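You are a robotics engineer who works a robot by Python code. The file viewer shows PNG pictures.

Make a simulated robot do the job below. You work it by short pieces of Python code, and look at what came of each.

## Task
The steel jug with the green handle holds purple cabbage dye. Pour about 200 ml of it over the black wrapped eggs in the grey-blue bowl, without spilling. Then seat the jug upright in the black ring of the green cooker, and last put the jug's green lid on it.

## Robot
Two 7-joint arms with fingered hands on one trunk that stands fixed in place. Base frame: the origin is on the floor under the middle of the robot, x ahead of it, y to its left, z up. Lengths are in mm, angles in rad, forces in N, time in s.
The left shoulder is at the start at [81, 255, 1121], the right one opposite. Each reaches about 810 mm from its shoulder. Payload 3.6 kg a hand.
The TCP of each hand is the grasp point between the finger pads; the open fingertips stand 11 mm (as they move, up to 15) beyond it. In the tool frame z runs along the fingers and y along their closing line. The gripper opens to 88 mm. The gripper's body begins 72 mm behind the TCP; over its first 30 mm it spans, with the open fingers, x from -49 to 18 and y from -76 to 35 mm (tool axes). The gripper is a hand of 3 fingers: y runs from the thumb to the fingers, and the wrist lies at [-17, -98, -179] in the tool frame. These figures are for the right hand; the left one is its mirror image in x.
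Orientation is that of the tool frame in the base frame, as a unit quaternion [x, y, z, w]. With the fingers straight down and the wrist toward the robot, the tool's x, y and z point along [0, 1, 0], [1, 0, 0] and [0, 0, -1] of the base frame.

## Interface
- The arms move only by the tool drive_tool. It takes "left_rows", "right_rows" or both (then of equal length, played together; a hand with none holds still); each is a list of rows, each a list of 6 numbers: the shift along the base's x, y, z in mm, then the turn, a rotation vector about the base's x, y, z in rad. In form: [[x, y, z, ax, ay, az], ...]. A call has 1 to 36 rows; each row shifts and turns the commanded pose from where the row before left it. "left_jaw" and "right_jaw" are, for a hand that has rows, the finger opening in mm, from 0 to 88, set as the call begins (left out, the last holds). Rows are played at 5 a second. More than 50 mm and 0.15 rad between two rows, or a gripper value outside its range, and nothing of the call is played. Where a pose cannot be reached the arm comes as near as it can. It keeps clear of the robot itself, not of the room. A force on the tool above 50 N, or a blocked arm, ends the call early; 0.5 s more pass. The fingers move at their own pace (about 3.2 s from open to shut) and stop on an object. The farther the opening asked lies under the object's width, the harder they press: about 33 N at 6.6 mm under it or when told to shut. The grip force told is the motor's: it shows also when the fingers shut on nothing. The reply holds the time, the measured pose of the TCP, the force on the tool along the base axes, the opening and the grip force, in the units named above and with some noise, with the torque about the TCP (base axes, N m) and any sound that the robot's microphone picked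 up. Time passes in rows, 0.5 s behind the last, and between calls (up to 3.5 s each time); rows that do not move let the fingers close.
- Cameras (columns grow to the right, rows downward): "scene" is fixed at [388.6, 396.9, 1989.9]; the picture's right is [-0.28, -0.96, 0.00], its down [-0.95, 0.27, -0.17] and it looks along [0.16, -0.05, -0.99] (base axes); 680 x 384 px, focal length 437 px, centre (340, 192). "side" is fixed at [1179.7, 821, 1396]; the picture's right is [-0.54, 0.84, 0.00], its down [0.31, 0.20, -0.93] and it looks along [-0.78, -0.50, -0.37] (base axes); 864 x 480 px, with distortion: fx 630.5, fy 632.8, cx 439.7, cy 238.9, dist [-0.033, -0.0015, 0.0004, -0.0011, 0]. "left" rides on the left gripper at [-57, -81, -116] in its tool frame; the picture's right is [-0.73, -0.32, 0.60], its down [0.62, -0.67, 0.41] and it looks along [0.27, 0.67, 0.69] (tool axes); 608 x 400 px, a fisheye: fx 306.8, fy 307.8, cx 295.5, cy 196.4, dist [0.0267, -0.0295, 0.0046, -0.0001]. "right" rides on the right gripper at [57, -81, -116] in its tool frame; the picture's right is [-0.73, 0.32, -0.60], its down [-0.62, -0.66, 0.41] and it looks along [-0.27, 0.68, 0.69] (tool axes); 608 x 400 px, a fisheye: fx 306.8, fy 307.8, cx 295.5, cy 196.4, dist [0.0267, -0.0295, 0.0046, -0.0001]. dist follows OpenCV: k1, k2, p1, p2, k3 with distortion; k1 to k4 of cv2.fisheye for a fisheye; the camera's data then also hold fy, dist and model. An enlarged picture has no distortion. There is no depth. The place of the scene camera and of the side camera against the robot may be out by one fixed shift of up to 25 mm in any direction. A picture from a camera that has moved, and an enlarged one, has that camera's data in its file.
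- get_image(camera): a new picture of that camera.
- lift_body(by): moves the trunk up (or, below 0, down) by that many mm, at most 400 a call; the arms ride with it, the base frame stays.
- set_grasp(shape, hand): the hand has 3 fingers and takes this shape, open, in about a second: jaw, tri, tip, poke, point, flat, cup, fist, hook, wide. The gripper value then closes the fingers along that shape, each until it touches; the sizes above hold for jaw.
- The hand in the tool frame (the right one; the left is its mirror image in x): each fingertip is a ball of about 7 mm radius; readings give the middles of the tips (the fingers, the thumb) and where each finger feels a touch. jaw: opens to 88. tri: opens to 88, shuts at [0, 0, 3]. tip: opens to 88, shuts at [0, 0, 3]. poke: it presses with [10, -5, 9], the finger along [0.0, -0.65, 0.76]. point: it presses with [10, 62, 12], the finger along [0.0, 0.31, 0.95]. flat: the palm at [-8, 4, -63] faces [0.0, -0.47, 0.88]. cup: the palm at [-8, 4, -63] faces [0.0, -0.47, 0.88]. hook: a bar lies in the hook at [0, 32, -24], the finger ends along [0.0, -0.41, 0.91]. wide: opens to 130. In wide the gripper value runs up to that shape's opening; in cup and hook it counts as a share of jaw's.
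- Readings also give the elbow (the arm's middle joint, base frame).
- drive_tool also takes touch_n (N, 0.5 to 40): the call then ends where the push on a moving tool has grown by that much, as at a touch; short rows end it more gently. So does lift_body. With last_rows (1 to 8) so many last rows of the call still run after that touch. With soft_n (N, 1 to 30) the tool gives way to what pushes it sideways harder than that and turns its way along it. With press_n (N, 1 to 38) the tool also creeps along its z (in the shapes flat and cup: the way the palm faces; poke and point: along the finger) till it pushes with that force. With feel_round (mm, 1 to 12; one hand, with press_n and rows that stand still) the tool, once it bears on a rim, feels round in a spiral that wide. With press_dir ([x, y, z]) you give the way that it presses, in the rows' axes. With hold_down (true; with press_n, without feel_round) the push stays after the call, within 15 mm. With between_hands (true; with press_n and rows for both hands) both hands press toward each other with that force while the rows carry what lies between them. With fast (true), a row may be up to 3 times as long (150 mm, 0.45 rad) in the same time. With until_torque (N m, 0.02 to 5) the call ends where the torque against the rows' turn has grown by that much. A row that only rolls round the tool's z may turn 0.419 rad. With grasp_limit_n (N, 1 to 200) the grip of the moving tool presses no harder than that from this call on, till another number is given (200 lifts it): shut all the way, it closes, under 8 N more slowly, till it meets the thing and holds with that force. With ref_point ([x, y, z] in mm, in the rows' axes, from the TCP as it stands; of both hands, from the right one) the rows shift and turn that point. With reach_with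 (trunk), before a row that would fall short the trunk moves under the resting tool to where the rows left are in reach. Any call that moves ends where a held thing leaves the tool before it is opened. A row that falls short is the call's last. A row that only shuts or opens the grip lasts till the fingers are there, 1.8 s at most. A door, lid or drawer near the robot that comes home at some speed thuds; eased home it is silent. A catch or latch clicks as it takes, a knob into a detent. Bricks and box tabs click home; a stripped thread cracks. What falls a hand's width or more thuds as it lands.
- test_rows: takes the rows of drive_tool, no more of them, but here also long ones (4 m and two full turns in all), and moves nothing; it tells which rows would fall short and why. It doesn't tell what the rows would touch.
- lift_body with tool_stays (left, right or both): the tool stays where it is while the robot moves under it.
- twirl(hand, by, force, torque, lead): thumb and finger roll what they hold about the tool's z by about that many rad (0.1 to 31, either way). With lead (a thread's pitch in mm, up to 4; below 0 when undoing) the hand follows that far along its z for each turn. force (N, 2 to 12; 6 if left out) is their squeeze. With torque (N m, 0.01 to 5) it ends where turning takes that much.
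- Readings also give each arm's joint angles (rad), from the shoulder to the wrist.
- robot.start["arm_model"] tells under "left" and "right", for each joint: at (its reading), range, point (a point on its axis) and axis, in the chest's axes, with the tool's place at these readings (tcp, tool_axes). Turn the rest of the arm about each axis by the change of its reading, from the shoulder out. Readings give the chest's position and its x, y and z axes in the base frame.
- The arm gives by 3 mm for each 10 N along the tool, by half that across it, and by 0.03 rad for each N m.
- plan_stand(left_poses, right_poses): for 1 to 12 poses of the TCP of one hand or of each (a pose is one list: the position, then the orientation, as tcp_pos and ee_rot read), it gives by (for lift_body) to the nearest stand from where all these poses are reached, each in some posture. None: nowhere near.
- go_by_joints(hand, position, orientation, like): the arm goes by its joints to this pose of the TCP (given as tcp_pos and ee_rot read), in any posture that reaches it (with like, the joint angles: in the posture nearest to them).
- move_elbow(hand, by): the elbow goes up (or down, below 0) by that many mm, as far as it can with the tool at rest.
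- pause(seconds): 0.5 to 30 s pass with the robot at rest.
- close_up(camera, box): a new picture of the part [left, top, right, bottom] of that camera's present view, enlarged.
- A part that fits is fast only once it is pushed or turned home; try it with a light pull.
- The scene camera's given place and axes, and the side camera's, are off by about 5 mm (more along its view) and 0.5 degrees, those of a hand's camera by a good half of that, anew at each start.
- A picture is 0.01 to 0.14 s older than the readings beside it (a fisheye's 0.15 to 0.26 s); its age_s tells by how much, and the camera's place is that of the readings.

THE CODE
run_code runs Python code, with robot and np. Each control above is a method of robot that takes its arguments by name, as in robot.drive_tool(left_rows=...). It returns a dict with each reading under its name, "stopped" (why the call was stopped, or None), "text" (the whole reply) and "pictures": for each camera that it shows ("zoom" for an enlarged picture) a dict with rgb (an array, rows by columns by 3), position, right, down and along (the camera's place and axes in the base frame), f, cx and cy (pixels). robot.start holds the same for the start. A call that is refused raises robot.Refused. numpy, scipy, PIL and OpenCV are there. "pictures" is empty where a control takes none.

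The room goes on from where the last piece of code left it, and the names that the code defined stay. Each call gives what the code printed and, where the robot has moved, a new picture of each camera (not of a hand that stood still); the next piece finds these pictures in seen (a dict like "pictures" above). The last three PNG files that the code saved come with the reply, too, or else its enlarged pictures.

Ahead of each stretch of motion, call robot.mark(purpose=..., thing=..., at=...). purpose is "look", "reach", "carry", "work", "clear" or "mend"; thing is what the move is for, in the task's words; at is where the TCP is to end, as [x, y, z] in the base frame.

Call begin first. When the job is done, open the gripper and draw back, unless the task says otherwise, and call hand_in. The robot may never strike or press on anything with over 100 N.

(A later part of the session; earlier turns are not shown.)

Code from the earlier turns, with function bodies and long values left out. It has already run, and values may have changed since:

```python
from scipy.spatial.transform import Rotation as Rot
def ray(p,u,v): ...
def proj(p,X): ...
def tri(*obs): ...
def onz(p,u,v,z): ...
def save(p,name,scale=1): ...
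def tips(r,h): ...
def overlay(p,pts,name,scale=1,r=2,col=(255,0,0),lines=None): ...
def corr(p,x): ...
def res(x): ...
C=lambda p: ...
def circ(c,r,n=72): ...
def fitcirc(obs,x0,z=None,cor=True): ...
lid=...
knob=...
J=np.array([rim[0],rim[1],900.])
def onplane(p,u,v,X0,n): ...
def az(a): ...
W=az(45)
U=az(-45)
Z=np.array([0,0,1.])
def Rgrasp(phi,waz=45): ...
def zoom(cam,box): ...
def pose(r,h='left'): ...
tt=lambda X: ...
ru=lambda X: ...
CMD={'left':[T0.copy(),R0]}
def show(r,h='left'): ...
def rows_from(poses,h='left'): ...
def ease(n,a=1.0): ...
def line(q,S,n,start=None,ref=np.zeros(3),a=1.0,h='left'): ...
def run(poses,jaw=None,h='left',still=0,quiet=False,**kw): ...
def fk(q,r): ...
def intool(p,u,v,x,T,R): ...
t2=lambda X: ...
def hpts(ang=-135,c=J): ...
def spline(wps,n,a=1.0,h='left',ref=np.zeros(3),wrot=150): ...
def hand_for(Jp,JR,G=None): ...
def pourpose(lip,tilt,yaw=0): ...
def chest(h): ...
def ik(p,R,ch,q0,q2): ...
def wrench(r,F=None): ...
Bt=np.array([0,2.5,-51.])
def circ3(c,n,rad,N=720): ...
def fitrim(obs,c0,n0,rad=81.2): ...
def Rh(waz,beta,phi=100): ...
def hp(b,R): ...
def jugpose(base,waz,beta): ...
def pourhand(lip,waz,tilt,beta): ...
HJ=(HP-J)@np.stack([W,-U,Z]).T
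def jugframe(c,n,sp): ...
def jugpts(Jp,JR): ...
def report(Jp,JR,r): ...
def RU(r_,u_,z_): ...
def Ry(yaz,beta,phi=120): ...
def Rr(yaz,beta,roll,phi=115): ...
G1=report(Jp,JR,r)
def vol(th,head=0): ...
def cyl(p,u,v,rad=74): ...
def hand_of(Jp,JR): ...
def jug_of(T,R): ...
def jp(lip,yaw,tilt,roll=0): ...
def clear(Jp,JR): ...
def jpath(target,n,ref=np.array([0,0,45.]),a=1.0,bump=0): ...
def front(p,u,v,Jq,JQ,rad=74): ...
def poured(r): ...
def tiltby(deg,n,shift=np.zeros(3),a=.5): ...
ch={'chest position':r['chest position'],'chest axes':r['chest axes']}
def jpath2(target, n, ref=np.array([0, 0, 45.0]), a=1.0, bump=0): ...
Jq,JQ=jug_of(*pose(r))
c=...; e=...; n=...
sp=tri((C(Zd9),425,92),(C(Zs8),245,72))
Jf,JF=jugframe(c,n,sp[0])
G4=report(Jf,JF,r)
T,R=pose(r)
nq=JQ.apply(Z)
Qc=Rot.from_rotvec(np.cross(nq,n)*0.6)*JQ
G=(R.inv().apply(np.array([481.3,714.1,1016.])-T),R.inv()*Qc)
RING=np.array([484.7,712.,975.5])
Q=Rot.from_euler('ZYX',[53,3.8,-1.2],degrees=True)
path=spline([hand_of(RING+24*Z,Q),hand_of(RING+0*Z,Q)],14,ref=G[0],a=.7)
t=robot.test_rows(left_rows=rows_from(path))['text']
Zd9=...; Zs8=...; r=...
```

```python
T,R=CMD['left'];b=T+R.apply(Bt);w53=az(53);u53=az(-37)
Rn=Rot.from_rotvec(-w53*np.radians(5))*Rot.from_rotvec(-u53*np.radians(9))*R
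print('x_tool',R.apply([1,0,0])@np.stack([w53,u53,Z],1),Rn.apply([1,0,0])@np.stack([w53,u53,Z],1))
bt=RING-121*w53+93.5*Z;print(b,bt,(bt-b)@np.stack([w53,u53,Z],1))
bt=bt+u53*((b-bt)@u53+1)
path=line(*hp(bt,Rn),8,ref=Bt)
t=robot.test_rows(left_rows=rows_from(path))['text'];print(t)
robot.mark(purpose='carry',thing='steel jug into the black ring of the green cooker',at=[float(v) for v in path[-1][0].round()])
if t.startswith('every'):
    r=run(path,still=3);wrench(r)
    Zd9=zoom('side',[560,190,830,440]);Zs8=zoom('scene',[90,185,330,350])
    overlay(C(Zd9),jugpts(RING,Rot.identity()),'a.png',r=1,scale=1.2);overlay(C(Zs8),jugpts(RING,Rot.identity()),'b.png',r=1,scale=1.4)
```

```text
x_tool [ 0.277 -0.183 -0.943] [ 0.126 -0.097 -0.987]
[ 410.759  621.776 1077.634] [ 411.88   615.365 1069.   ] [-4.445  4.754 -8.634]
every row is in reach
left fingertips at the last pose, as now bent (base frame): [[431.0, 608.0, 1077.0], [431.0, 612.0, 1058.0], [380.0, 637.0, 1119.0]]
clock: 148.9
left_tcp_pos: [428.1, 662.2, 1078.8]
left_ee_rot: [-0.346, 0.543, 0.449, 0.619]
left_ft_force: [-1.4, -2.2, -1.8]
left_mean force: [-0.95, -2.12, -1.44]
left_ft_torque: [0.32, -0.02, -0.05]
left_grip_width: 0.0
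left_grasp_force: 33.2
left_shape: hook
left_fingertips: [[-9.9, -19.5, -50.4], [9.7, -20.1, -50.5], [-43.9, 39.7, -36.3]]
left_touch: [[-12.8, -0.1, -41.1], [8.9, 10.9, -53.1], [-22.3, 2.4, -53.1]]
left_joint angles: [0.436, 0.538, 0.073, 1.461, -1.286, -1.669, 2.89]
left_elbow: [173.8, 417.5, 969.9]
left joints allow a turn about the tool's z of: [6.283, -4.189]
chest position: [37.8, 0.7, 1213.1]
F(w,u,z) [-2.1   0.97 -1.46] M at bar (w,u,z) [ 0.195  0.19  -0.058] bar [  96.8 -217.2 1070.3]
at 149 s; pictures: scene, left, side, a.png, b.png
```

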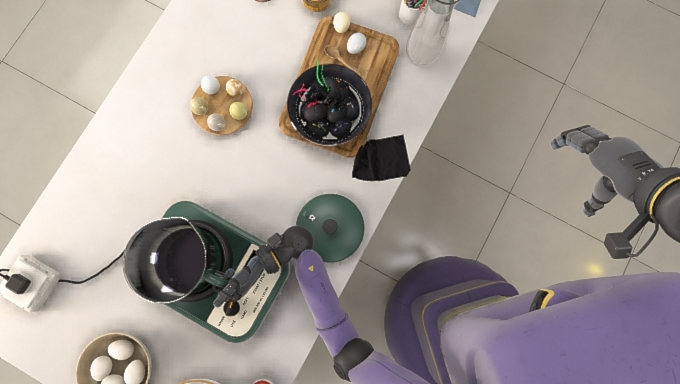

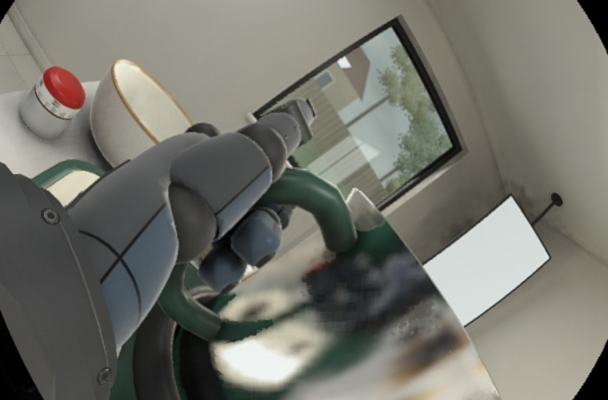

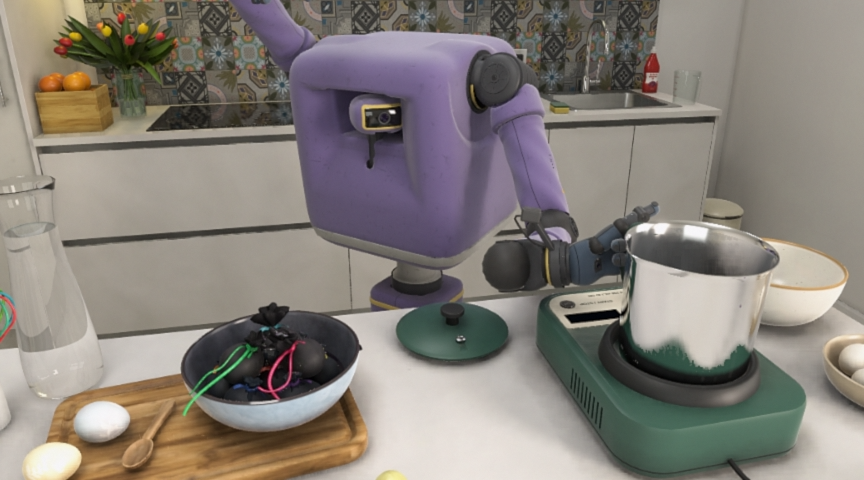

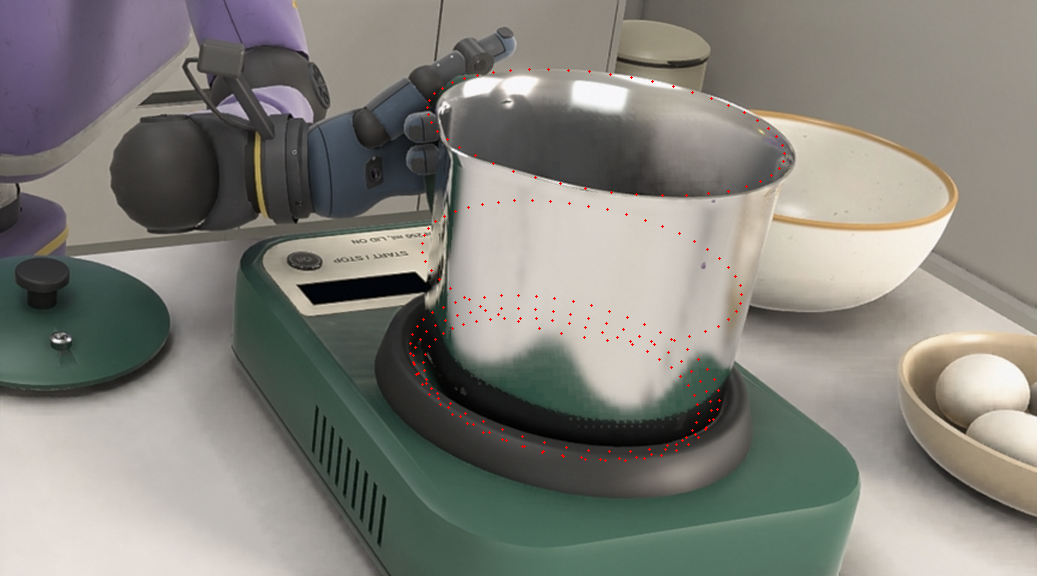

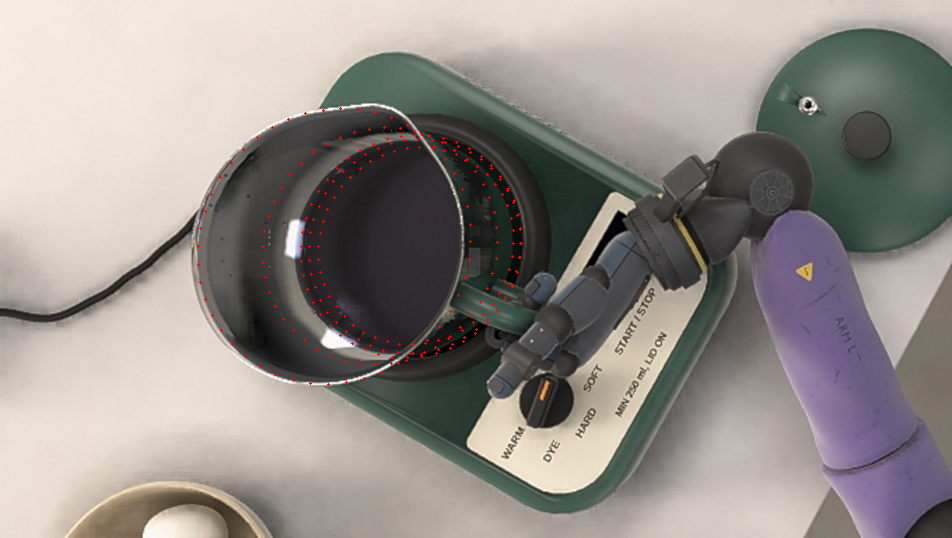

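```python
T,R=CMD['left']
robot.mark(purpose='clear',thing='green handle of the steel jug',at=[float(v) for v in (T-45*w53-8*u53+25*Z).round()])
r=run([],jaw=88,still=14,quiet=True);print(r['left_fingertips'],r.get('left_touch'));wrench(r)
if r['left_fingertips'][0][1]<20:
    r=run([],still=7,quiet=True);print(r['left_fingertips'],r.get('left_touch'));wrench(r)
if r['left_fingertips'][0][1]>=20:
    r=run(spline([(T-18*w53-6*u53+3*Z,R),(T-45*w53-8*u53+25*Z,R)],8),touch_n=4);wrench(r)
Zd9=zoom('side',[560,190,830,440]);Zs8=zoom('scene',[100,195,260,320]);Zl8=zoom('left',[160,60,500,390])
```

```text
[[-10.1, 38.4, -2.3], [10.0, 37.7, -1.5], [-43.1, 40.5, -34.9]] [None, None, [-19.2, 4.5, -51.4]]
F(w,u,z) [-2.49  1.24  0.8 ] M at bar (w,u,z) [-0.003  0.031 -0.025] bar [  97.4 -215.5 1069.8]
clock: 156.4
left_tcp_pos: [396.1, 631.9, 1102.2]
left_ee_rot: [-0.352, 0.551, 0.445, 0.612]
left_ft_force: [-0.4, 0.2, 0.1]
left_ft_torque: [-0.02, 0.01, 0.01]
left_grip_width: 39.6
left_grasp_force: 0.0
left_shape: hook
left_fingertips: [[-10.1, 38.4, -2.3], [10.0, 37.7, -1.5], [-41.5, 40.4, -34.8]]
left_joint angles: [0.342, 0.476, 0.154, 1.721, -1.337, -1.686, 2.702]
left_elbow: [151.1, 403.9, 949.7]
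left joints allow a turn about the tool's z of: [6.283, -4.014]
chest position: [37.9, 0.9, 1212.8]
F(w,u,z) [-0.07 -0.28  0.08] M at bar (w,u,z) [-0.008 -0.017  0.025] bar [ 141.  -218.2 1095. ]
at 156 s; pictures: scene, left, side, 183_zoom.png, 184_zoom.png, 185_zoom.png
```

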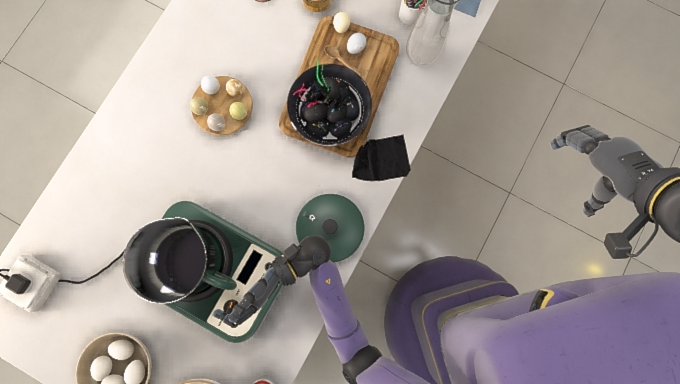

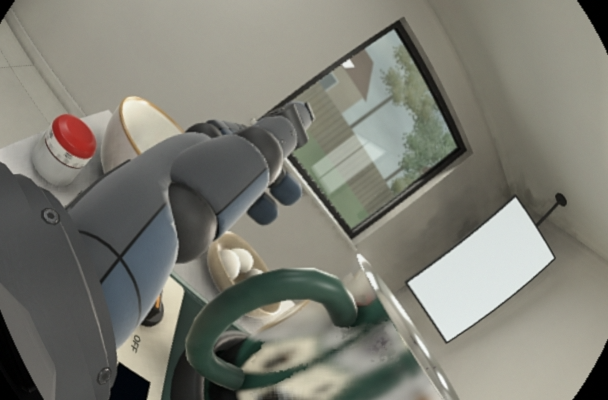

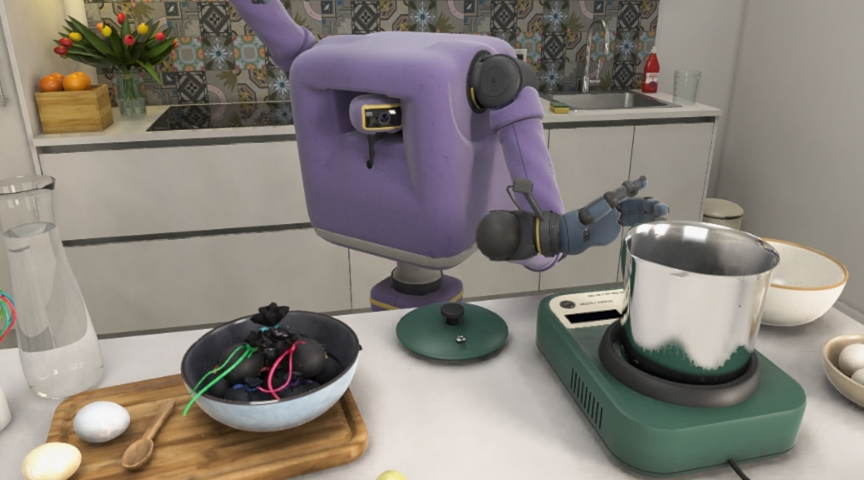

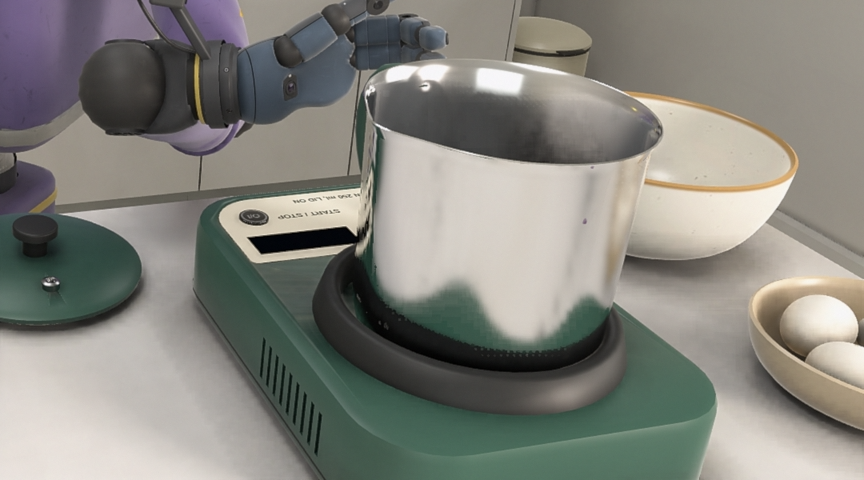

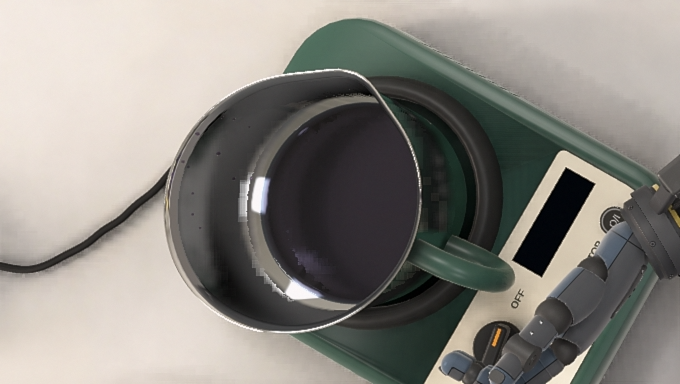

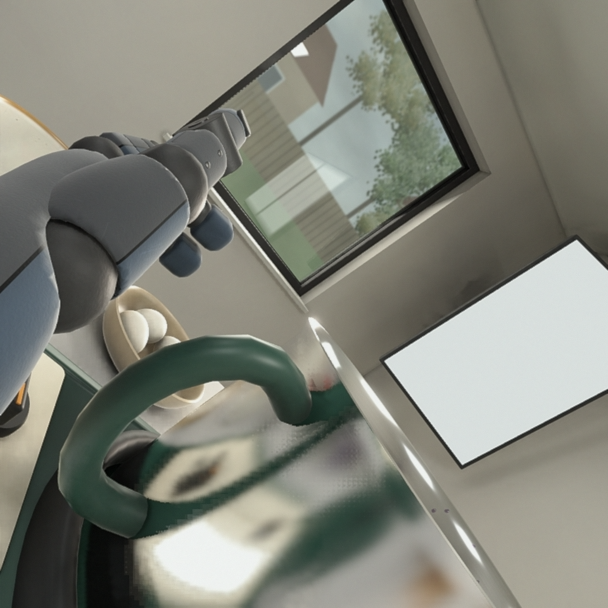

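```python
obsR=[(Zd9,[(450,58),(500,60),(570,73),(630,96),(663,130),(650,153),(600,167),(540,165),(480,156)]),(Zs8,[(164,205),(173,160),(205,110),(175,258),(212,308),(280,333),(350,315),(400,265),(421,200)]),(Zl8,[(307,318),(340,352),(380,405),(420,465)])]
cR,nR,e=fitrim(obsR[:2],RING+146*Z,Z);print(cR,np.degrees(nR[:2]),e)
xR,e=fitcirc(obsR[:2],[485,712,1121,81]);print(xR,e)
liq2,e=fitcirc([(Zs8,[(262,205),(272,160),(305,120),(360,101),(275,250),(320,295)])],[xR[0],xR[1],993,72],z=993);print('liq',liq2,e)
Zd10=zoom('side',[385,290,525,370]);Zs10=zoom('scene',[285,185,375,270]);Zr10=zoom('right',[0,120,70,220])
pts=np.vstack([circ(knob[:3],knob[3],24),circ(lid[:3],lid[3]),circ([lid[0],lid[1],900],72)])
overlay(C(Zd10),pts,'a.png',r=1);overlay(C(Zs10),pts,'b.png',r=1);overlay(C(Zl8),circ(xR[:3],xR[3],120),'c.png',r=1,scale=1.4)
```

```text
[ 484.902  716.492 1121.247] [0.272 0.884] [-0.5  0.2  0.7  1.4  1.3  1.3  1.5 -0.6 -0.8 -0.2  0.6  1.9 -2.2 -1.   0.6  0.9  0.5  1.8]
[ 485.343  715.997 1120.956   81.743] [ 1.2  1.5  1.2  1.   0.8  2.3  2.5 -0.3 -1.3 -1.3 -0.7  0.5 -2.8 -1.   0.7  0.3 -1.  -0.3]
liq [486.118 715.702 993.     72.255] [ 0.2  0.8  0.8 -0.9 -2.1  1.2  0. ]
at 156 s; pictures: a.png, b.png, c.png
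```

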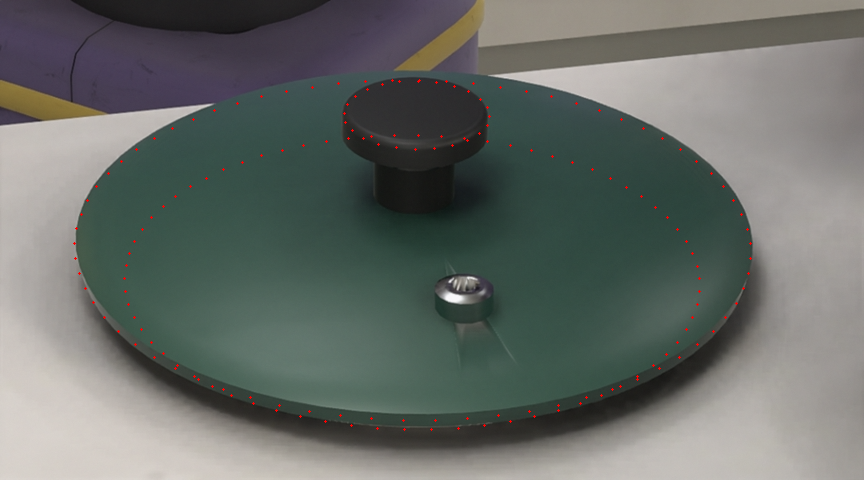

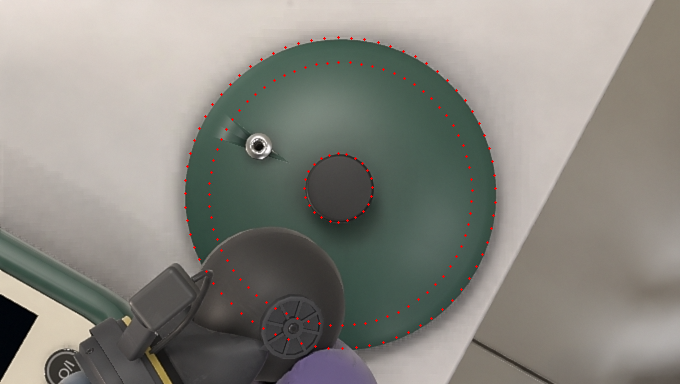

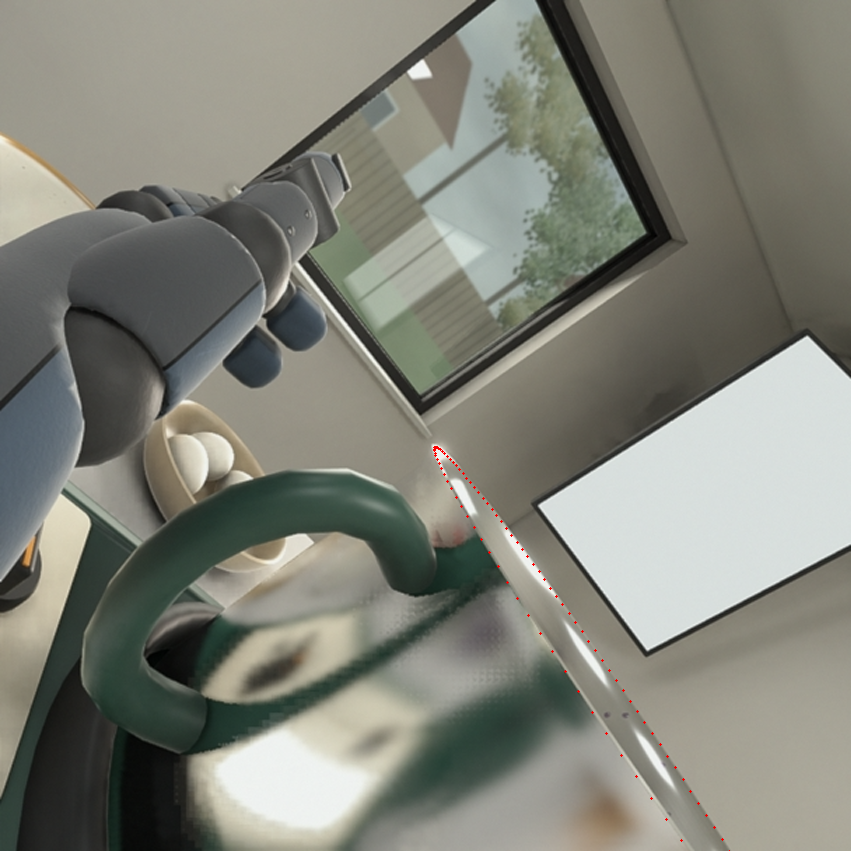

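```python
kn,e=fitcirc([(Zs10,[(305.5,188),(340,154),(374.5,188),(340,223)]),(Zd10,[(343,116),(415,77),(487,116),(415,149)])],[474,389,944,18]);print(kn,e)
KN=np.array([kn[0],kn[1],945.]);RIM=np.array([485.2,716.1,1121.])
def Rd(yaz): y=az(yaz);z=-Z;return Rot.from_matrix(np.stack([np.cross(y,z),y,z],1))
T,R=CMD['left']
for y1 in(30,50,70,90):
    Rl=Rd(y1);Tl=KN-Rl.apply([0,1,0])
    pre=spline([(Tl+70*Z,Rl)],22,ref=np.array([17,-70,-140.]),a=.8)
    print(y1,robot.test_rows(left_rows=rows_from(pre+[(Tl,Rl),(Tl+[0,30,240],Rl),(Tl-KN+RIM+75*Z,Rl),(Tl-KN+RIM+33*Z,Rl)]))['text'][:170])
    for p in(Tl,Tl-KN+RIM+60*Z):
        for q2 in(.6,1.2):
            q,c_,e=ik(p,Rl,ch,np.array([.7,.6,-.15,1.9,0,-1.3,1.5]),q2);print('  ',q.round(2),e.round(),'' if c_<1e-6 else 'X')
    HPTS=np.array([[-10,51,3],[10,51,3],[0,-52,1],[10,56,-38],[-57,-81,-116],[47,-20,-80],[50,-55,-115],[50,-98,-179]])
    X=np.array([p+S.apply(HPTS) for p,S in pre]).reshape(-1,3)
    dj=np.hypot(np.maximum(np.hypot(X[:,0]-485,X[:,1]-716)-82,0),np.maximum(X[:,2]-1121,0)).min()
    HN=np.array([485,716,975])+Rot.from_euler('Z',53,degrees=True).apply(HJ)
    dh=np.linalg.norm(X[:,None]-HN[None],axis=2).min()
    dc=np.hypot(np.maximum((X-J)@U+110,0),np.maximum(X[:,2]-980,0)).min()
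    print('   clear jug,handle,cooker',round(dj),round(dh),round(dc))
```

```text
[473.42  388.514 944.277  18.082] [ 0.1  0.   0.1  0.1 -0.8  1.4 -0.9  1.7]
30 every row is in reach
left fingertips at the last pose, as now bent (base frame): [[522.0, 726.0, 1156.0], [512.0, 743.0, 1156.0], [540.0, 699.0, 1189.0]]
   [ 0.34  0.6  -0.04  2.1   0.26 -1.76  0.71] [148. 431. 969.] 
   [ 0.79  1.2  -0.86  2.1   0.64 -1.45  1.34] [ 157.  538. 1122.] 
   [ 1.58  0.6   0.77  0.94 -0.48 -1.67 -0.62] [ 303.  449. 1212.] 
   [ 1.47  1.2  -0.54  0.94  0.91 -1.52  0.02] [ 186.  541. 1212.] 
   clear jug,handle,cooker 12 15 49
50 every row is in reach
left fingertips at the last pose, as now bent (base frame): [[517.0, 738.0, 1156.0], [501.0, 751.0, 1156.0], [542.0, 719.0, 1189.0]]
   [ 0.44  0.6  -0.19  2.06  0.11 -1.94  1.05] [171. 427. 976.] 
   [ 1.41  1.17 -1.57  2.06  0.74 -1.57  1.84] [ 201.  531. 1174.] X
   [ 1.46  0.6   0.6   1.04 -0.48 -1.67 -0.23] [ 304.  445. 1185.] 
   [ 1.47  1.2  -0.63  1.04  0.75 -1.58  0.42] [ 187.  540. 1211.] 
   clear jug,handle,cooker 18 4 50
70 every row is in reach
left fingertips at the last pose, as now bent (base frame): [[507.0, 748.0, 1156.0], [488.0, 754.0, 1156.0], [538.0, 738.0, 1189.0]]
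   [ 0.56  0.6  -0.33  1.97  0.05 -2.14  1.38] [199. 424. 989.] 
   [ 1.43  1.06 -1.57  1.97  0.84 -1.78  2.13] [ 229.  513. 1170.] X
   [ 1.43  0.6   0.47  1.02 -0.6  -1.69  0.15] [ 305.  443. 1181.] 
   [ 1.72  1.2  -1.06  1.02  0.75 -1.64  0.82] [ 192.  537. 1234.] 
   clear jug,handle,cooker 24 7 50
90 every row is in reach
left fingertips at the last pose, as now bent (base frame): [[495.0, 753.0, 1156.0], [475.0, 753.0, 1156.0], [527.0, 755.0, 1189.0]]
   [ 0.69  0.6  -0.46  1.83  0.12 -2.31  1.74] [ 226.  421. 1008.] 
   [ 1.45  0.96 -1.57  1.85  0.99 -1.92  2.41] [ 253.  495. 1169.] X
   [ 1.49  0.6   0.37  0.88 -0.75 -1.73  0.52] [ 309.  440. 1196.] 
   [ 2.01  1.12 -1.57  0.89  0.86 -1.69  1.18] [ 209.  524. 1267.] X
   clear jug,handle,cooker 28 4 49
at 156 s; pictures: scene, side
```

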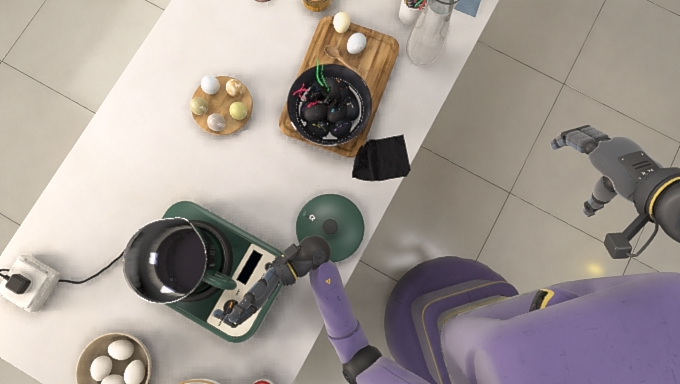

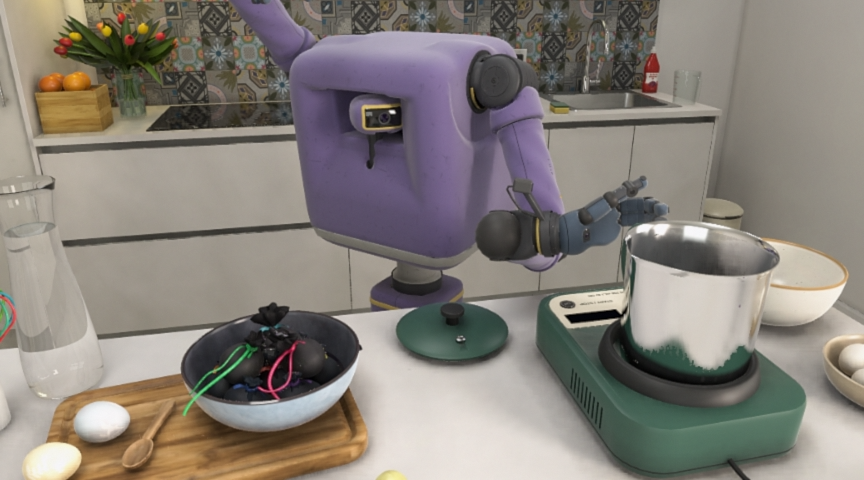

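```python
Rl=Rd(40);Tl=KN-Rl.apply([0,1,0])
T,R=CMD['left'];ref=np.array([10,-30,-80.])
HPTS=np.array([[-10,40,0],[10,40,0],[10,56,-38],[-10,56,-38],[-42,41,-36],[-25,2,-61],[-57,-81,-116],[47,-20,-80],[35,5,-65],[50,-55,-115],[17,-80,-95],[50,-98,-179],[17,-125,-160]])
p0=T+R.apply(ref);p1=Tl+55*Z+Rl.apply(ref);rv=(Rl*R.inv()).as_rotvec();pre=[]
for t in ease(24,.8):
    tr=t**1.5;S=Rot.from_rotvec(rv*tr)*R
    pre.append((p0+(p1-p0)*t+(35*Z-22*W)*np.sin(np.pi*t**.7)-S.apply(ref),S))
X=np.array([p+S.apply(HPTS) for p,S in pre]).reshape(-1,3)
dj=np.hypot(np.maximum(np.hypot(X[:,0]-485,X[:,1]-716)-82,0),np.maximum(X[:,2]-1121,0)).min()
dh=np.linalg.norm(X[:,None]-HN[None],axis=2).min()
dc=np.hypot(np.maximum((X-J)@U+110,0),np.maximum(X[:,2]-980,0)).min()
mx=np.linalg.norm(np.array(rows_from(pre))[:,3:],axis=1).max()
print(dj,dh,dc,mx)
t=robot.test_rows(left_rows=rows_from(pre+[(Tl,Rl)]))['text'];print(t)
if t.startswith('every') and min(dj,dh,dc)>22 and mx<.15:
    robot.mark(purpose='reach',thing="jug's green lid",at=[float(v) for v in Tl.round()])
    r=run(pre,quiet=True)
    r=robot.set_grasp(shape='jaw',hand='left');show(r)
    Zl10=zoom('left',[200,120,440,360]);overlay(C(Zl10),np.vstack([circ(kn[:3],kn[3],24),circ([kn[0],kn[1],911],84)]),'a.png',r=1,scale=1.3)
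```

```text
64.21662824841837 54.87383716776338 53.55911782579416 0.1642626424470379
every row is in reach
left fingertips at the last pose, as now bent (base frame): [[508.0, 404.0, 947.0], [495.0, 420.0, 947.0], [530.0, 381.0, 980.0]]
at 156 s; pictures: scene, side
```

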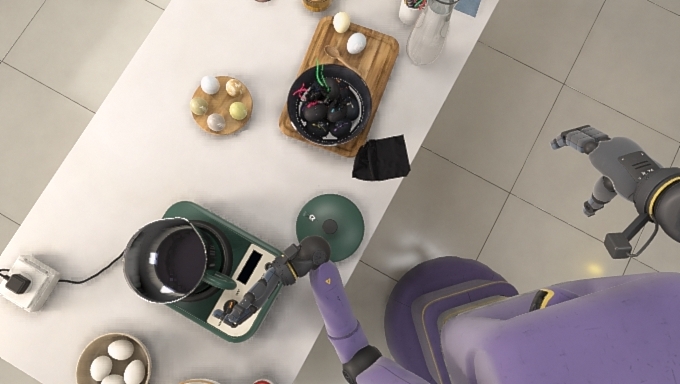

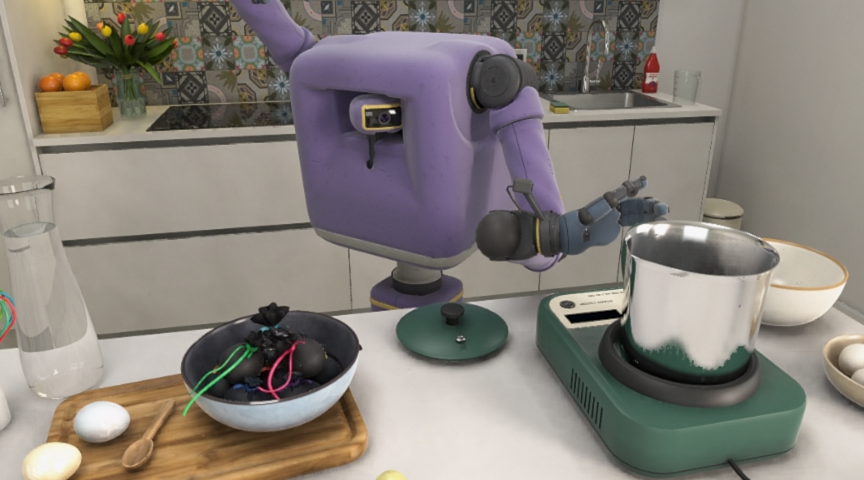

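```python
pre=[]
for t in ease(28,.8):
    tr=t**1.5;S=Rot.from_rotvec(rv*tr)*R
    pre.append((p0+(p1-p0)*t+(28*Z-15*W)*np.sin(np.pi*t**.7)-S.apply(ref),S))
X=np.array([p+S.apply(HPTS) for p,S in pre]).reshape(-1,3);dh=np.linalg.norm(X[:,None]-HN[None],axis=2).min();print(dh)
t=robot.test_rows(left_rows=rows_from(pre+[(Tl,Rl)]))['text'];print(t)
if t.startswith('every') and dh>30:
    robot.mark(purpose='reach',thing="jug's green lid",at=[float(v) for v in Tl.round()])
    r=run(pre,quiet=True)
    r=robot.set_grasp(shape='jaw',hand='left');show(r)
    Zl10=zoom('left',[200,120,440,360]);overlay(C(Zl10),np.vstack([circ(kn[:3],kn[3],24),circ([kn[0],kn[1],911],84)]),'a.png',r=1,scale=1.3)
```

```text
45.720567609627366
every row is in reach
left fingertips at the last pose, as now bent (base frame): [[508.0, 405.0, 947.0], [495.0, 420.0, 947.0], [530.0, 381.0, 980.0]]
clock: 163.3
left_tcp_pos: [472.5, 387.4, 1000.5]
left_ee_rot: [0.424, 0.906, 0.001, -0.002]
left_ft_force: [-0.1, -0.1, 0.6]
left_ft_torque: [-0.03, 0.01, 0.01]
left_grip_width: 82.7
left_grasp_force: 0.0
left_shape: jaw
left_fingertips: [[-9.8, 50.9, 3.0], [10.7, 51.4, 3.2], [-6.4, -47.2, 2.4]]
left_joint angles: [0.518, 0.628, -0.106, 2.14, 0.237, -2.011, 0.857]
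left_elbow: [184.6, 433.9, 993.0]
chest position: [37.8, 0.7, 1213.4]
at 163 s; pictures: scene, left, side, a.png
```

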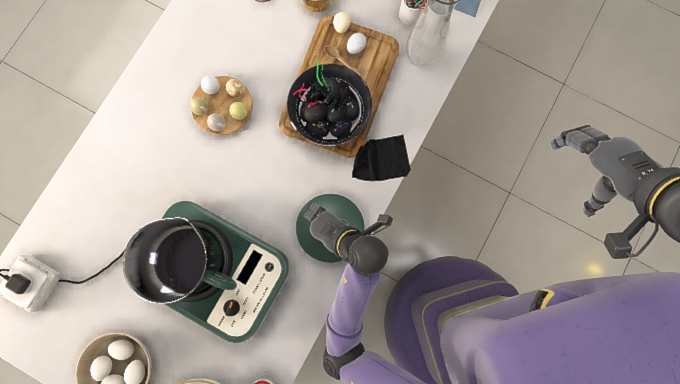

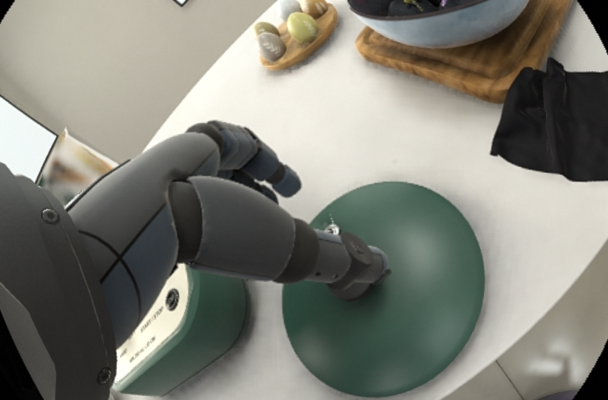

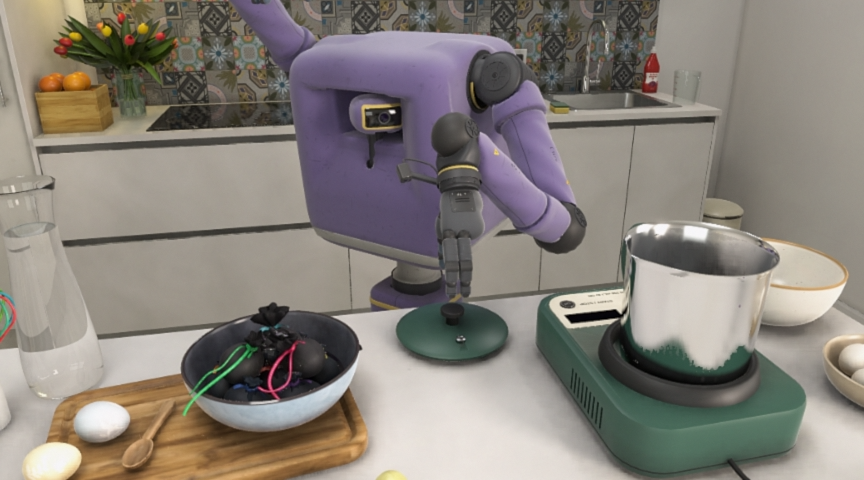

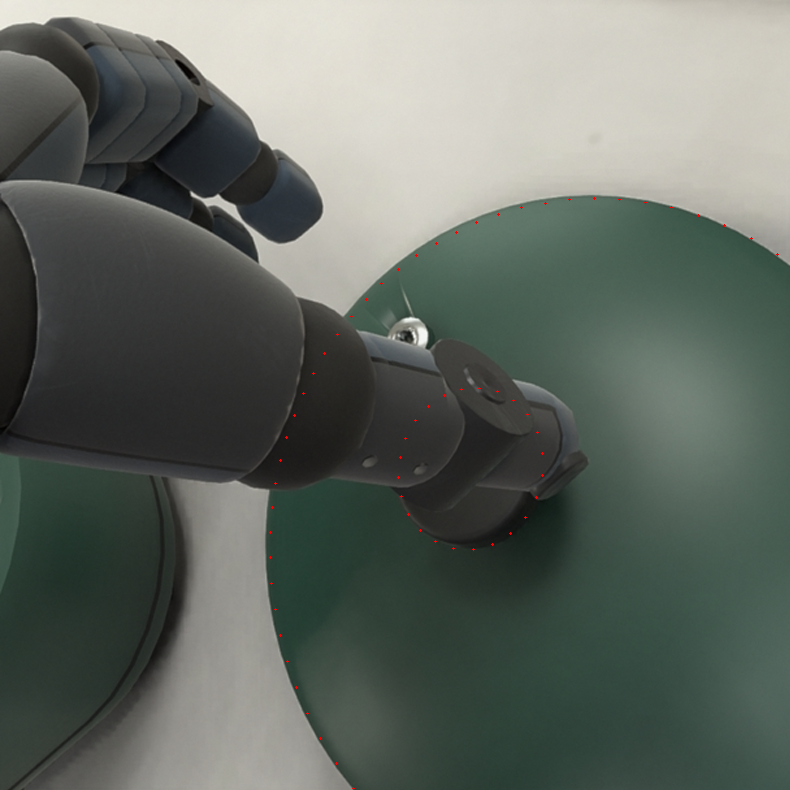

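```python
Rl=Rd(32);KN=np.array([473.8,388.7,946.]);Tl=KN-Rl.apply([0,1,0])
robot.mark(purpose='reach',thing="jug's green lid",at=[float(v) for v in Tl.round()])
r=run(line(Tl,Rl,9),jaw=46,quiet=True);print(r['left_fingertips'],tips(r,'left'),r['left_ft_force'])
tz=tips(r,'left')[:,2]
if tz.max()<943.5 and tz.min()>935:
    r=run([],jaw=0,still=6,grasp_limit_n=22)
Zd10=zoom('side',[385,270,525,370]);Zr10=zoom('right',[0,110,70,220]);Zl10=zoom('left',[200,120,460,380])
```

```text
[[-9.8, 29.7, 3.0], [9.3, 30.6, 3.9], [-0.4, -31.6, 2.3]] [[501.784 394.855 943.262]
 [492.466 411.557 942.46 ]
 [444.756 370.493 944.19 ]] [-0.3, 0.2, -0.1]
at 165 s; pictures: scene, left, side, 203_zoom.png, 204_zoom.png, 205_zoom.png
```

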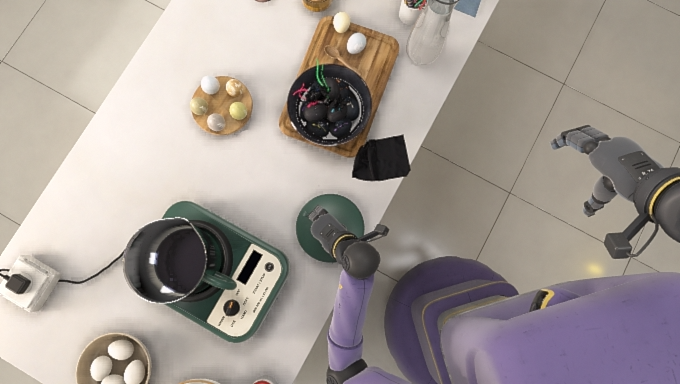

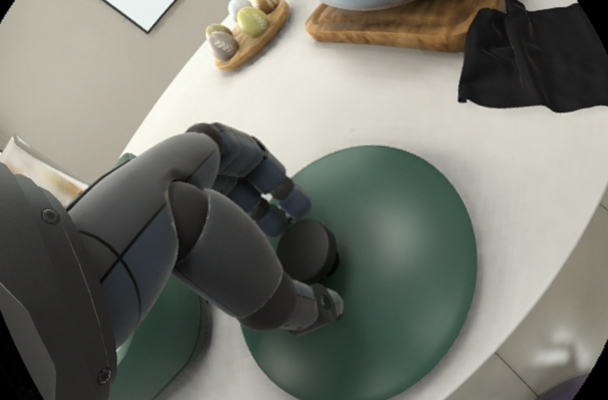

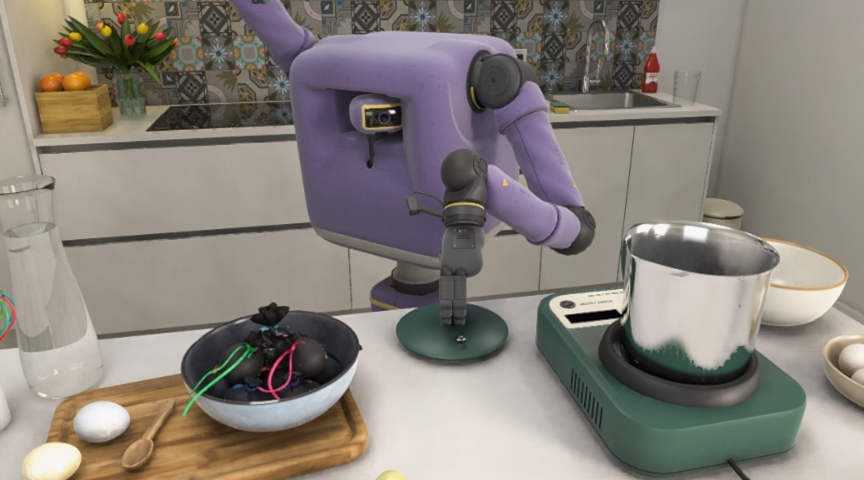

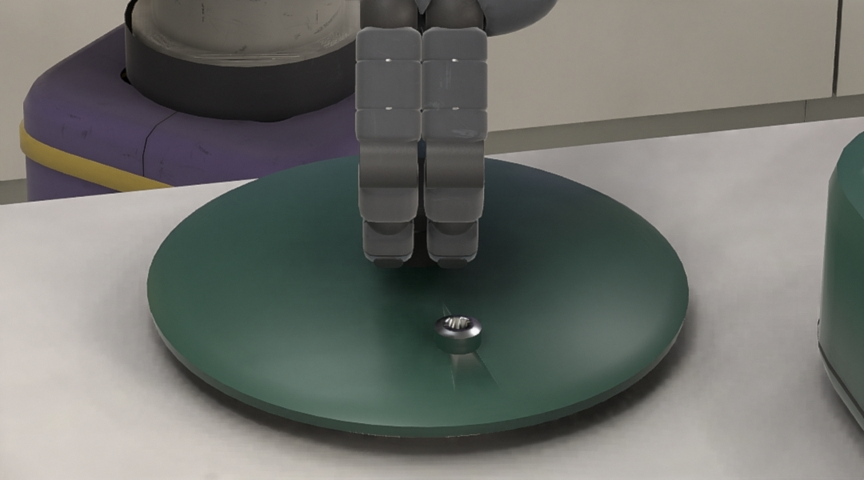

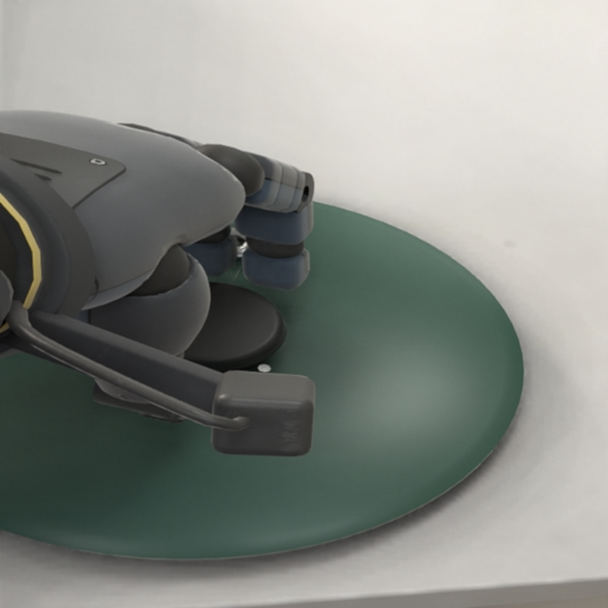

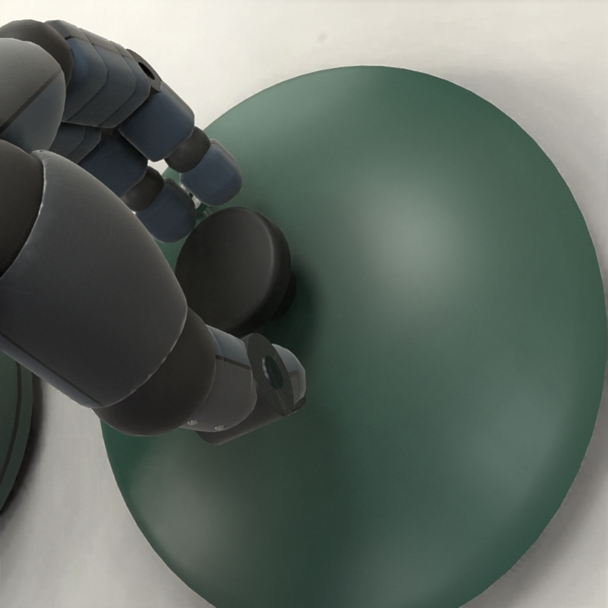

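```python
Tl=Tl-3.8*Z+[.8,.5,0]
r=run(line(Tl,Rl,2),quiet=True)
r=run([],jaw=0,still=6,grasp_limit_n=22)
Zd10=zoom('side',[385,270,525,370]);Zl10=zoom('left',[200,120,460,380])
```

```text
clock: 168.4
left_tcp_pos: [472.3, 388.3, 942.1]
left_ee_rot: [0.486, 0.874, -0.001, -0.003]
left_ft_force: [-0.5, 0.0, -0.1]
left_mean force: [0.14, 0.02, -0.12]
left_ft_torque: [-0.03, 0.05, 0.05]
left_grip_width: 25.7
left_grasp_force: 22.2
left_shape: jaw
left_fingertips: [[-10.2, 21.4, 2.5], [10.0, 20.8, 2.7], [-0.3, -23.0, 1.6]]
left_touch: [[-6.9, 16.4, 1.7], [8.5, 16.8, 1.3], [-0.6, -17.0, 2.2]]
left_joint angles: [0.342, 0.641, -0.082, 2.103, 0.265, -1.763, 0.785]
left_elbow: [144.9, 442.5, 978.9]
left joints allow a turn about the tool's z of: [4.014, -0.349]
chest position: [37.8, 0.9, 1213.3]
at 168 s; pictures: scene, left, side, 209_zoom.png, 210_zoom.png
```

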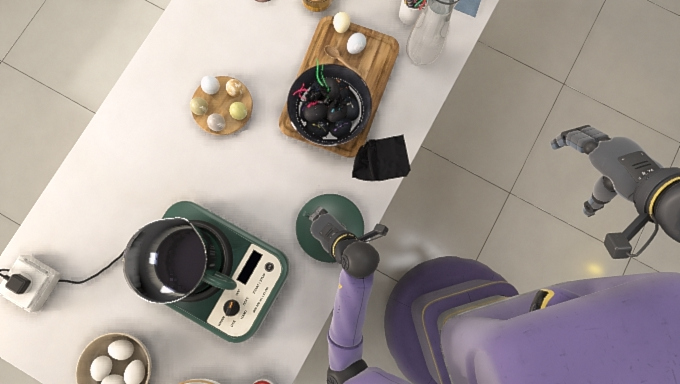

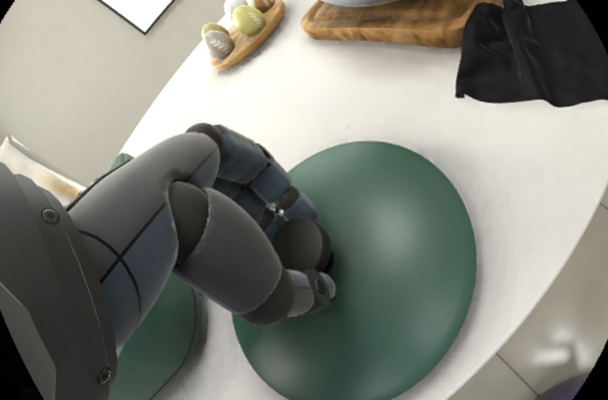

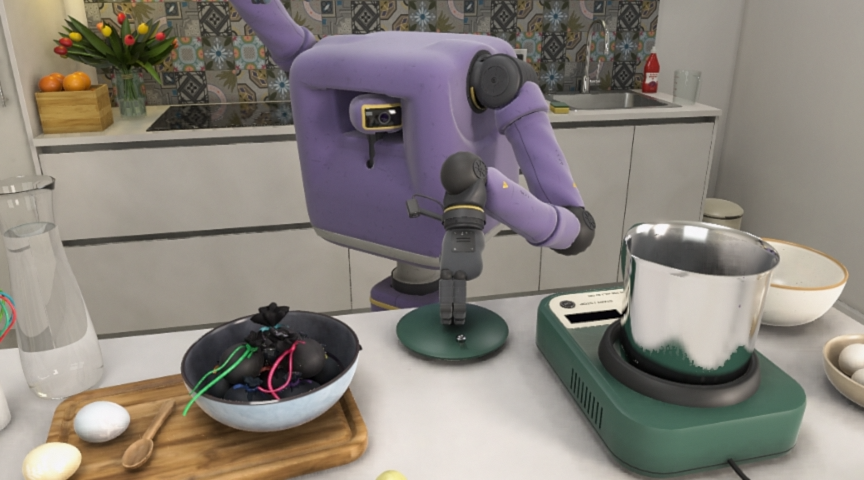

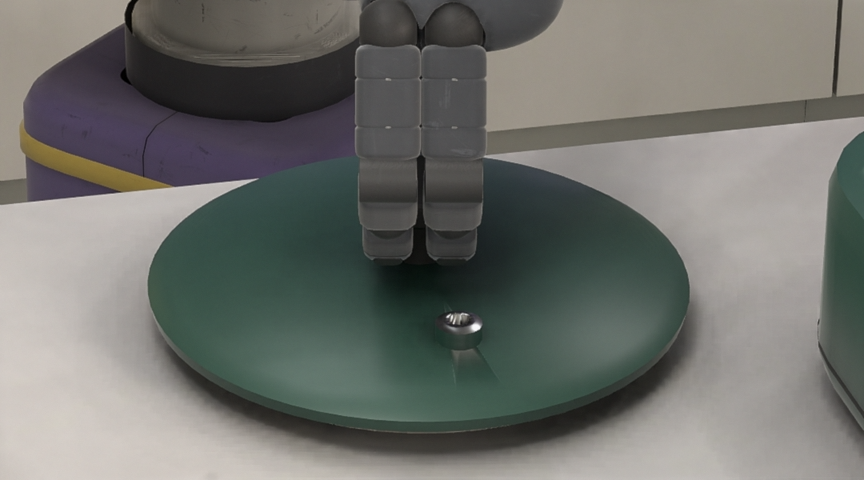

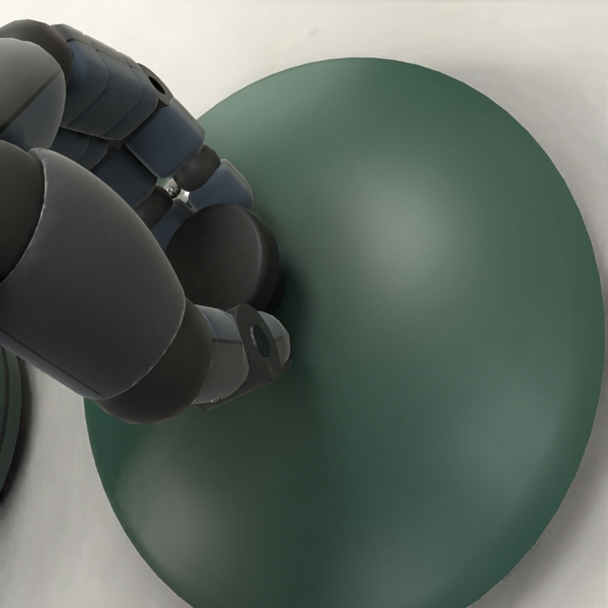

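```python
T,R=pose(r);Lt=R.inv().apply(np.array([473.6,388.8,910.])-T);print(Lt)
Rp=Rd(36);Tp=RIM+Z*1-Rp.apply(Lt);print(Tp)
T0c=CMD['left'][0]
ctrl=np.array([T0c,T0c+[0,0,230],[478,470,1230],[Tp[0],640,1205],Tp+32*Z])
from math import comb
bez=lambda t:sum(comb(4,i)*t**i*(1-t)**(4-i)*ctrl[i] for i in range(5))
ts=np.linspace(0,1,300);Bz=np.array([bez(t) for t in ts]);sl=np.r_[0,np.cumsum(np.linalg.norm(np.diff(Bz,axis=0),axis=1))]
path=[(bez(np.interp(u*sl[-1],sl,ts)),Rd(32+4*u-14*np.sin(np.pi*u))) for u in ease(24)]
LP=circ([0,0,-42],85,36)
X=np.array([p+LP for p in Bz]).reshape(-1,3)
print('clear jug',np.hypot(np.maximum(np.hypot(X[:,0]-485,X[:,1]-716)-89,0),np.maximum(X[:,2]-1121,0)).min(),'handle',np.linalg.norm(X[:,None]-HN[None],axis=2).min(),'cooker',np.hypot(np.maximum((X-J)@U+112,0),np.maximum(X[:,2]-975,0)).min())
flat=[(p,Rd(32+4*u)) for (p,_),u in zip(path,ease(24))]
t=robot.test_rows(left_rows=rows_from(flat+[(Tp,Rp)]))['text'];print(t)
if t.startswith('every'): path=flat
else: t=robot.test_rows(left_rows=rows_from(path+[(Tp,Rp)]))['text'];print(t)
if t.startswith('every'):
    robot.mark(purpose='carry',thing="jug's green lid",at=[float(v) for v in Tp.round()])
    r=run(path,still=3)
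    Zd11=zoom('side',[590,150,820,310]);Zs11=zoom('scene',[90,195,260,330]);Zl11=zoom('left',[200,120,460,380])
```

```text
[-0.398  1.518 32.092]
[ 483.738  715.53  1154.092]
clear jug 23.091861867326998 handle 41.143318202523474 cooker 15.397419875231702
every row is in reach
left fingertips at the last pose, as now bent (base frame): [[506.0, 719.0, 1151.0], [494.0, 736.0, 1151.0], [465.0, 702.0, 1152.0]]
clock: 173.9
left_tcp_pos: [482.9, 714.6, 1185.6]
left_ee_rot: [0.455, 0.891, 0.001, -0.001]
left_ft_force: [0.4, -0.1, -1.4]
left_mean force: [-0.16, -0.02, -1.39]
left_ft_torque: [-0.01, -0.01, 0.01]
left_grip_width: 25.1
left_grasp_force: 21.7
left_shape: jaw
left_fingertips: [[-10.2, 20.2, 2.8], [9.8, 19.4, 3.2], [-0.3, -23.0, 1.6]]
left_touch: [[-7.2, 16.9, 0.6], [8.1, 16.8, 1.4], [1.1, -16.8, 1.6]]
left_joint angles: [1.457, 1.192, -0.504, 0.988, 0.826, -1.571, 0.124]
left_elbow: [185.8, 538.2, 1210.4]
left joints allow a turn about the tool's z of: [0.524, -1.396]
chest position: [37.9, 2.9, 1210.9]
at 174 s; pictures: scene, left, side, 214_zoom.png, 215_zoom.png, 216_zoom.png
```

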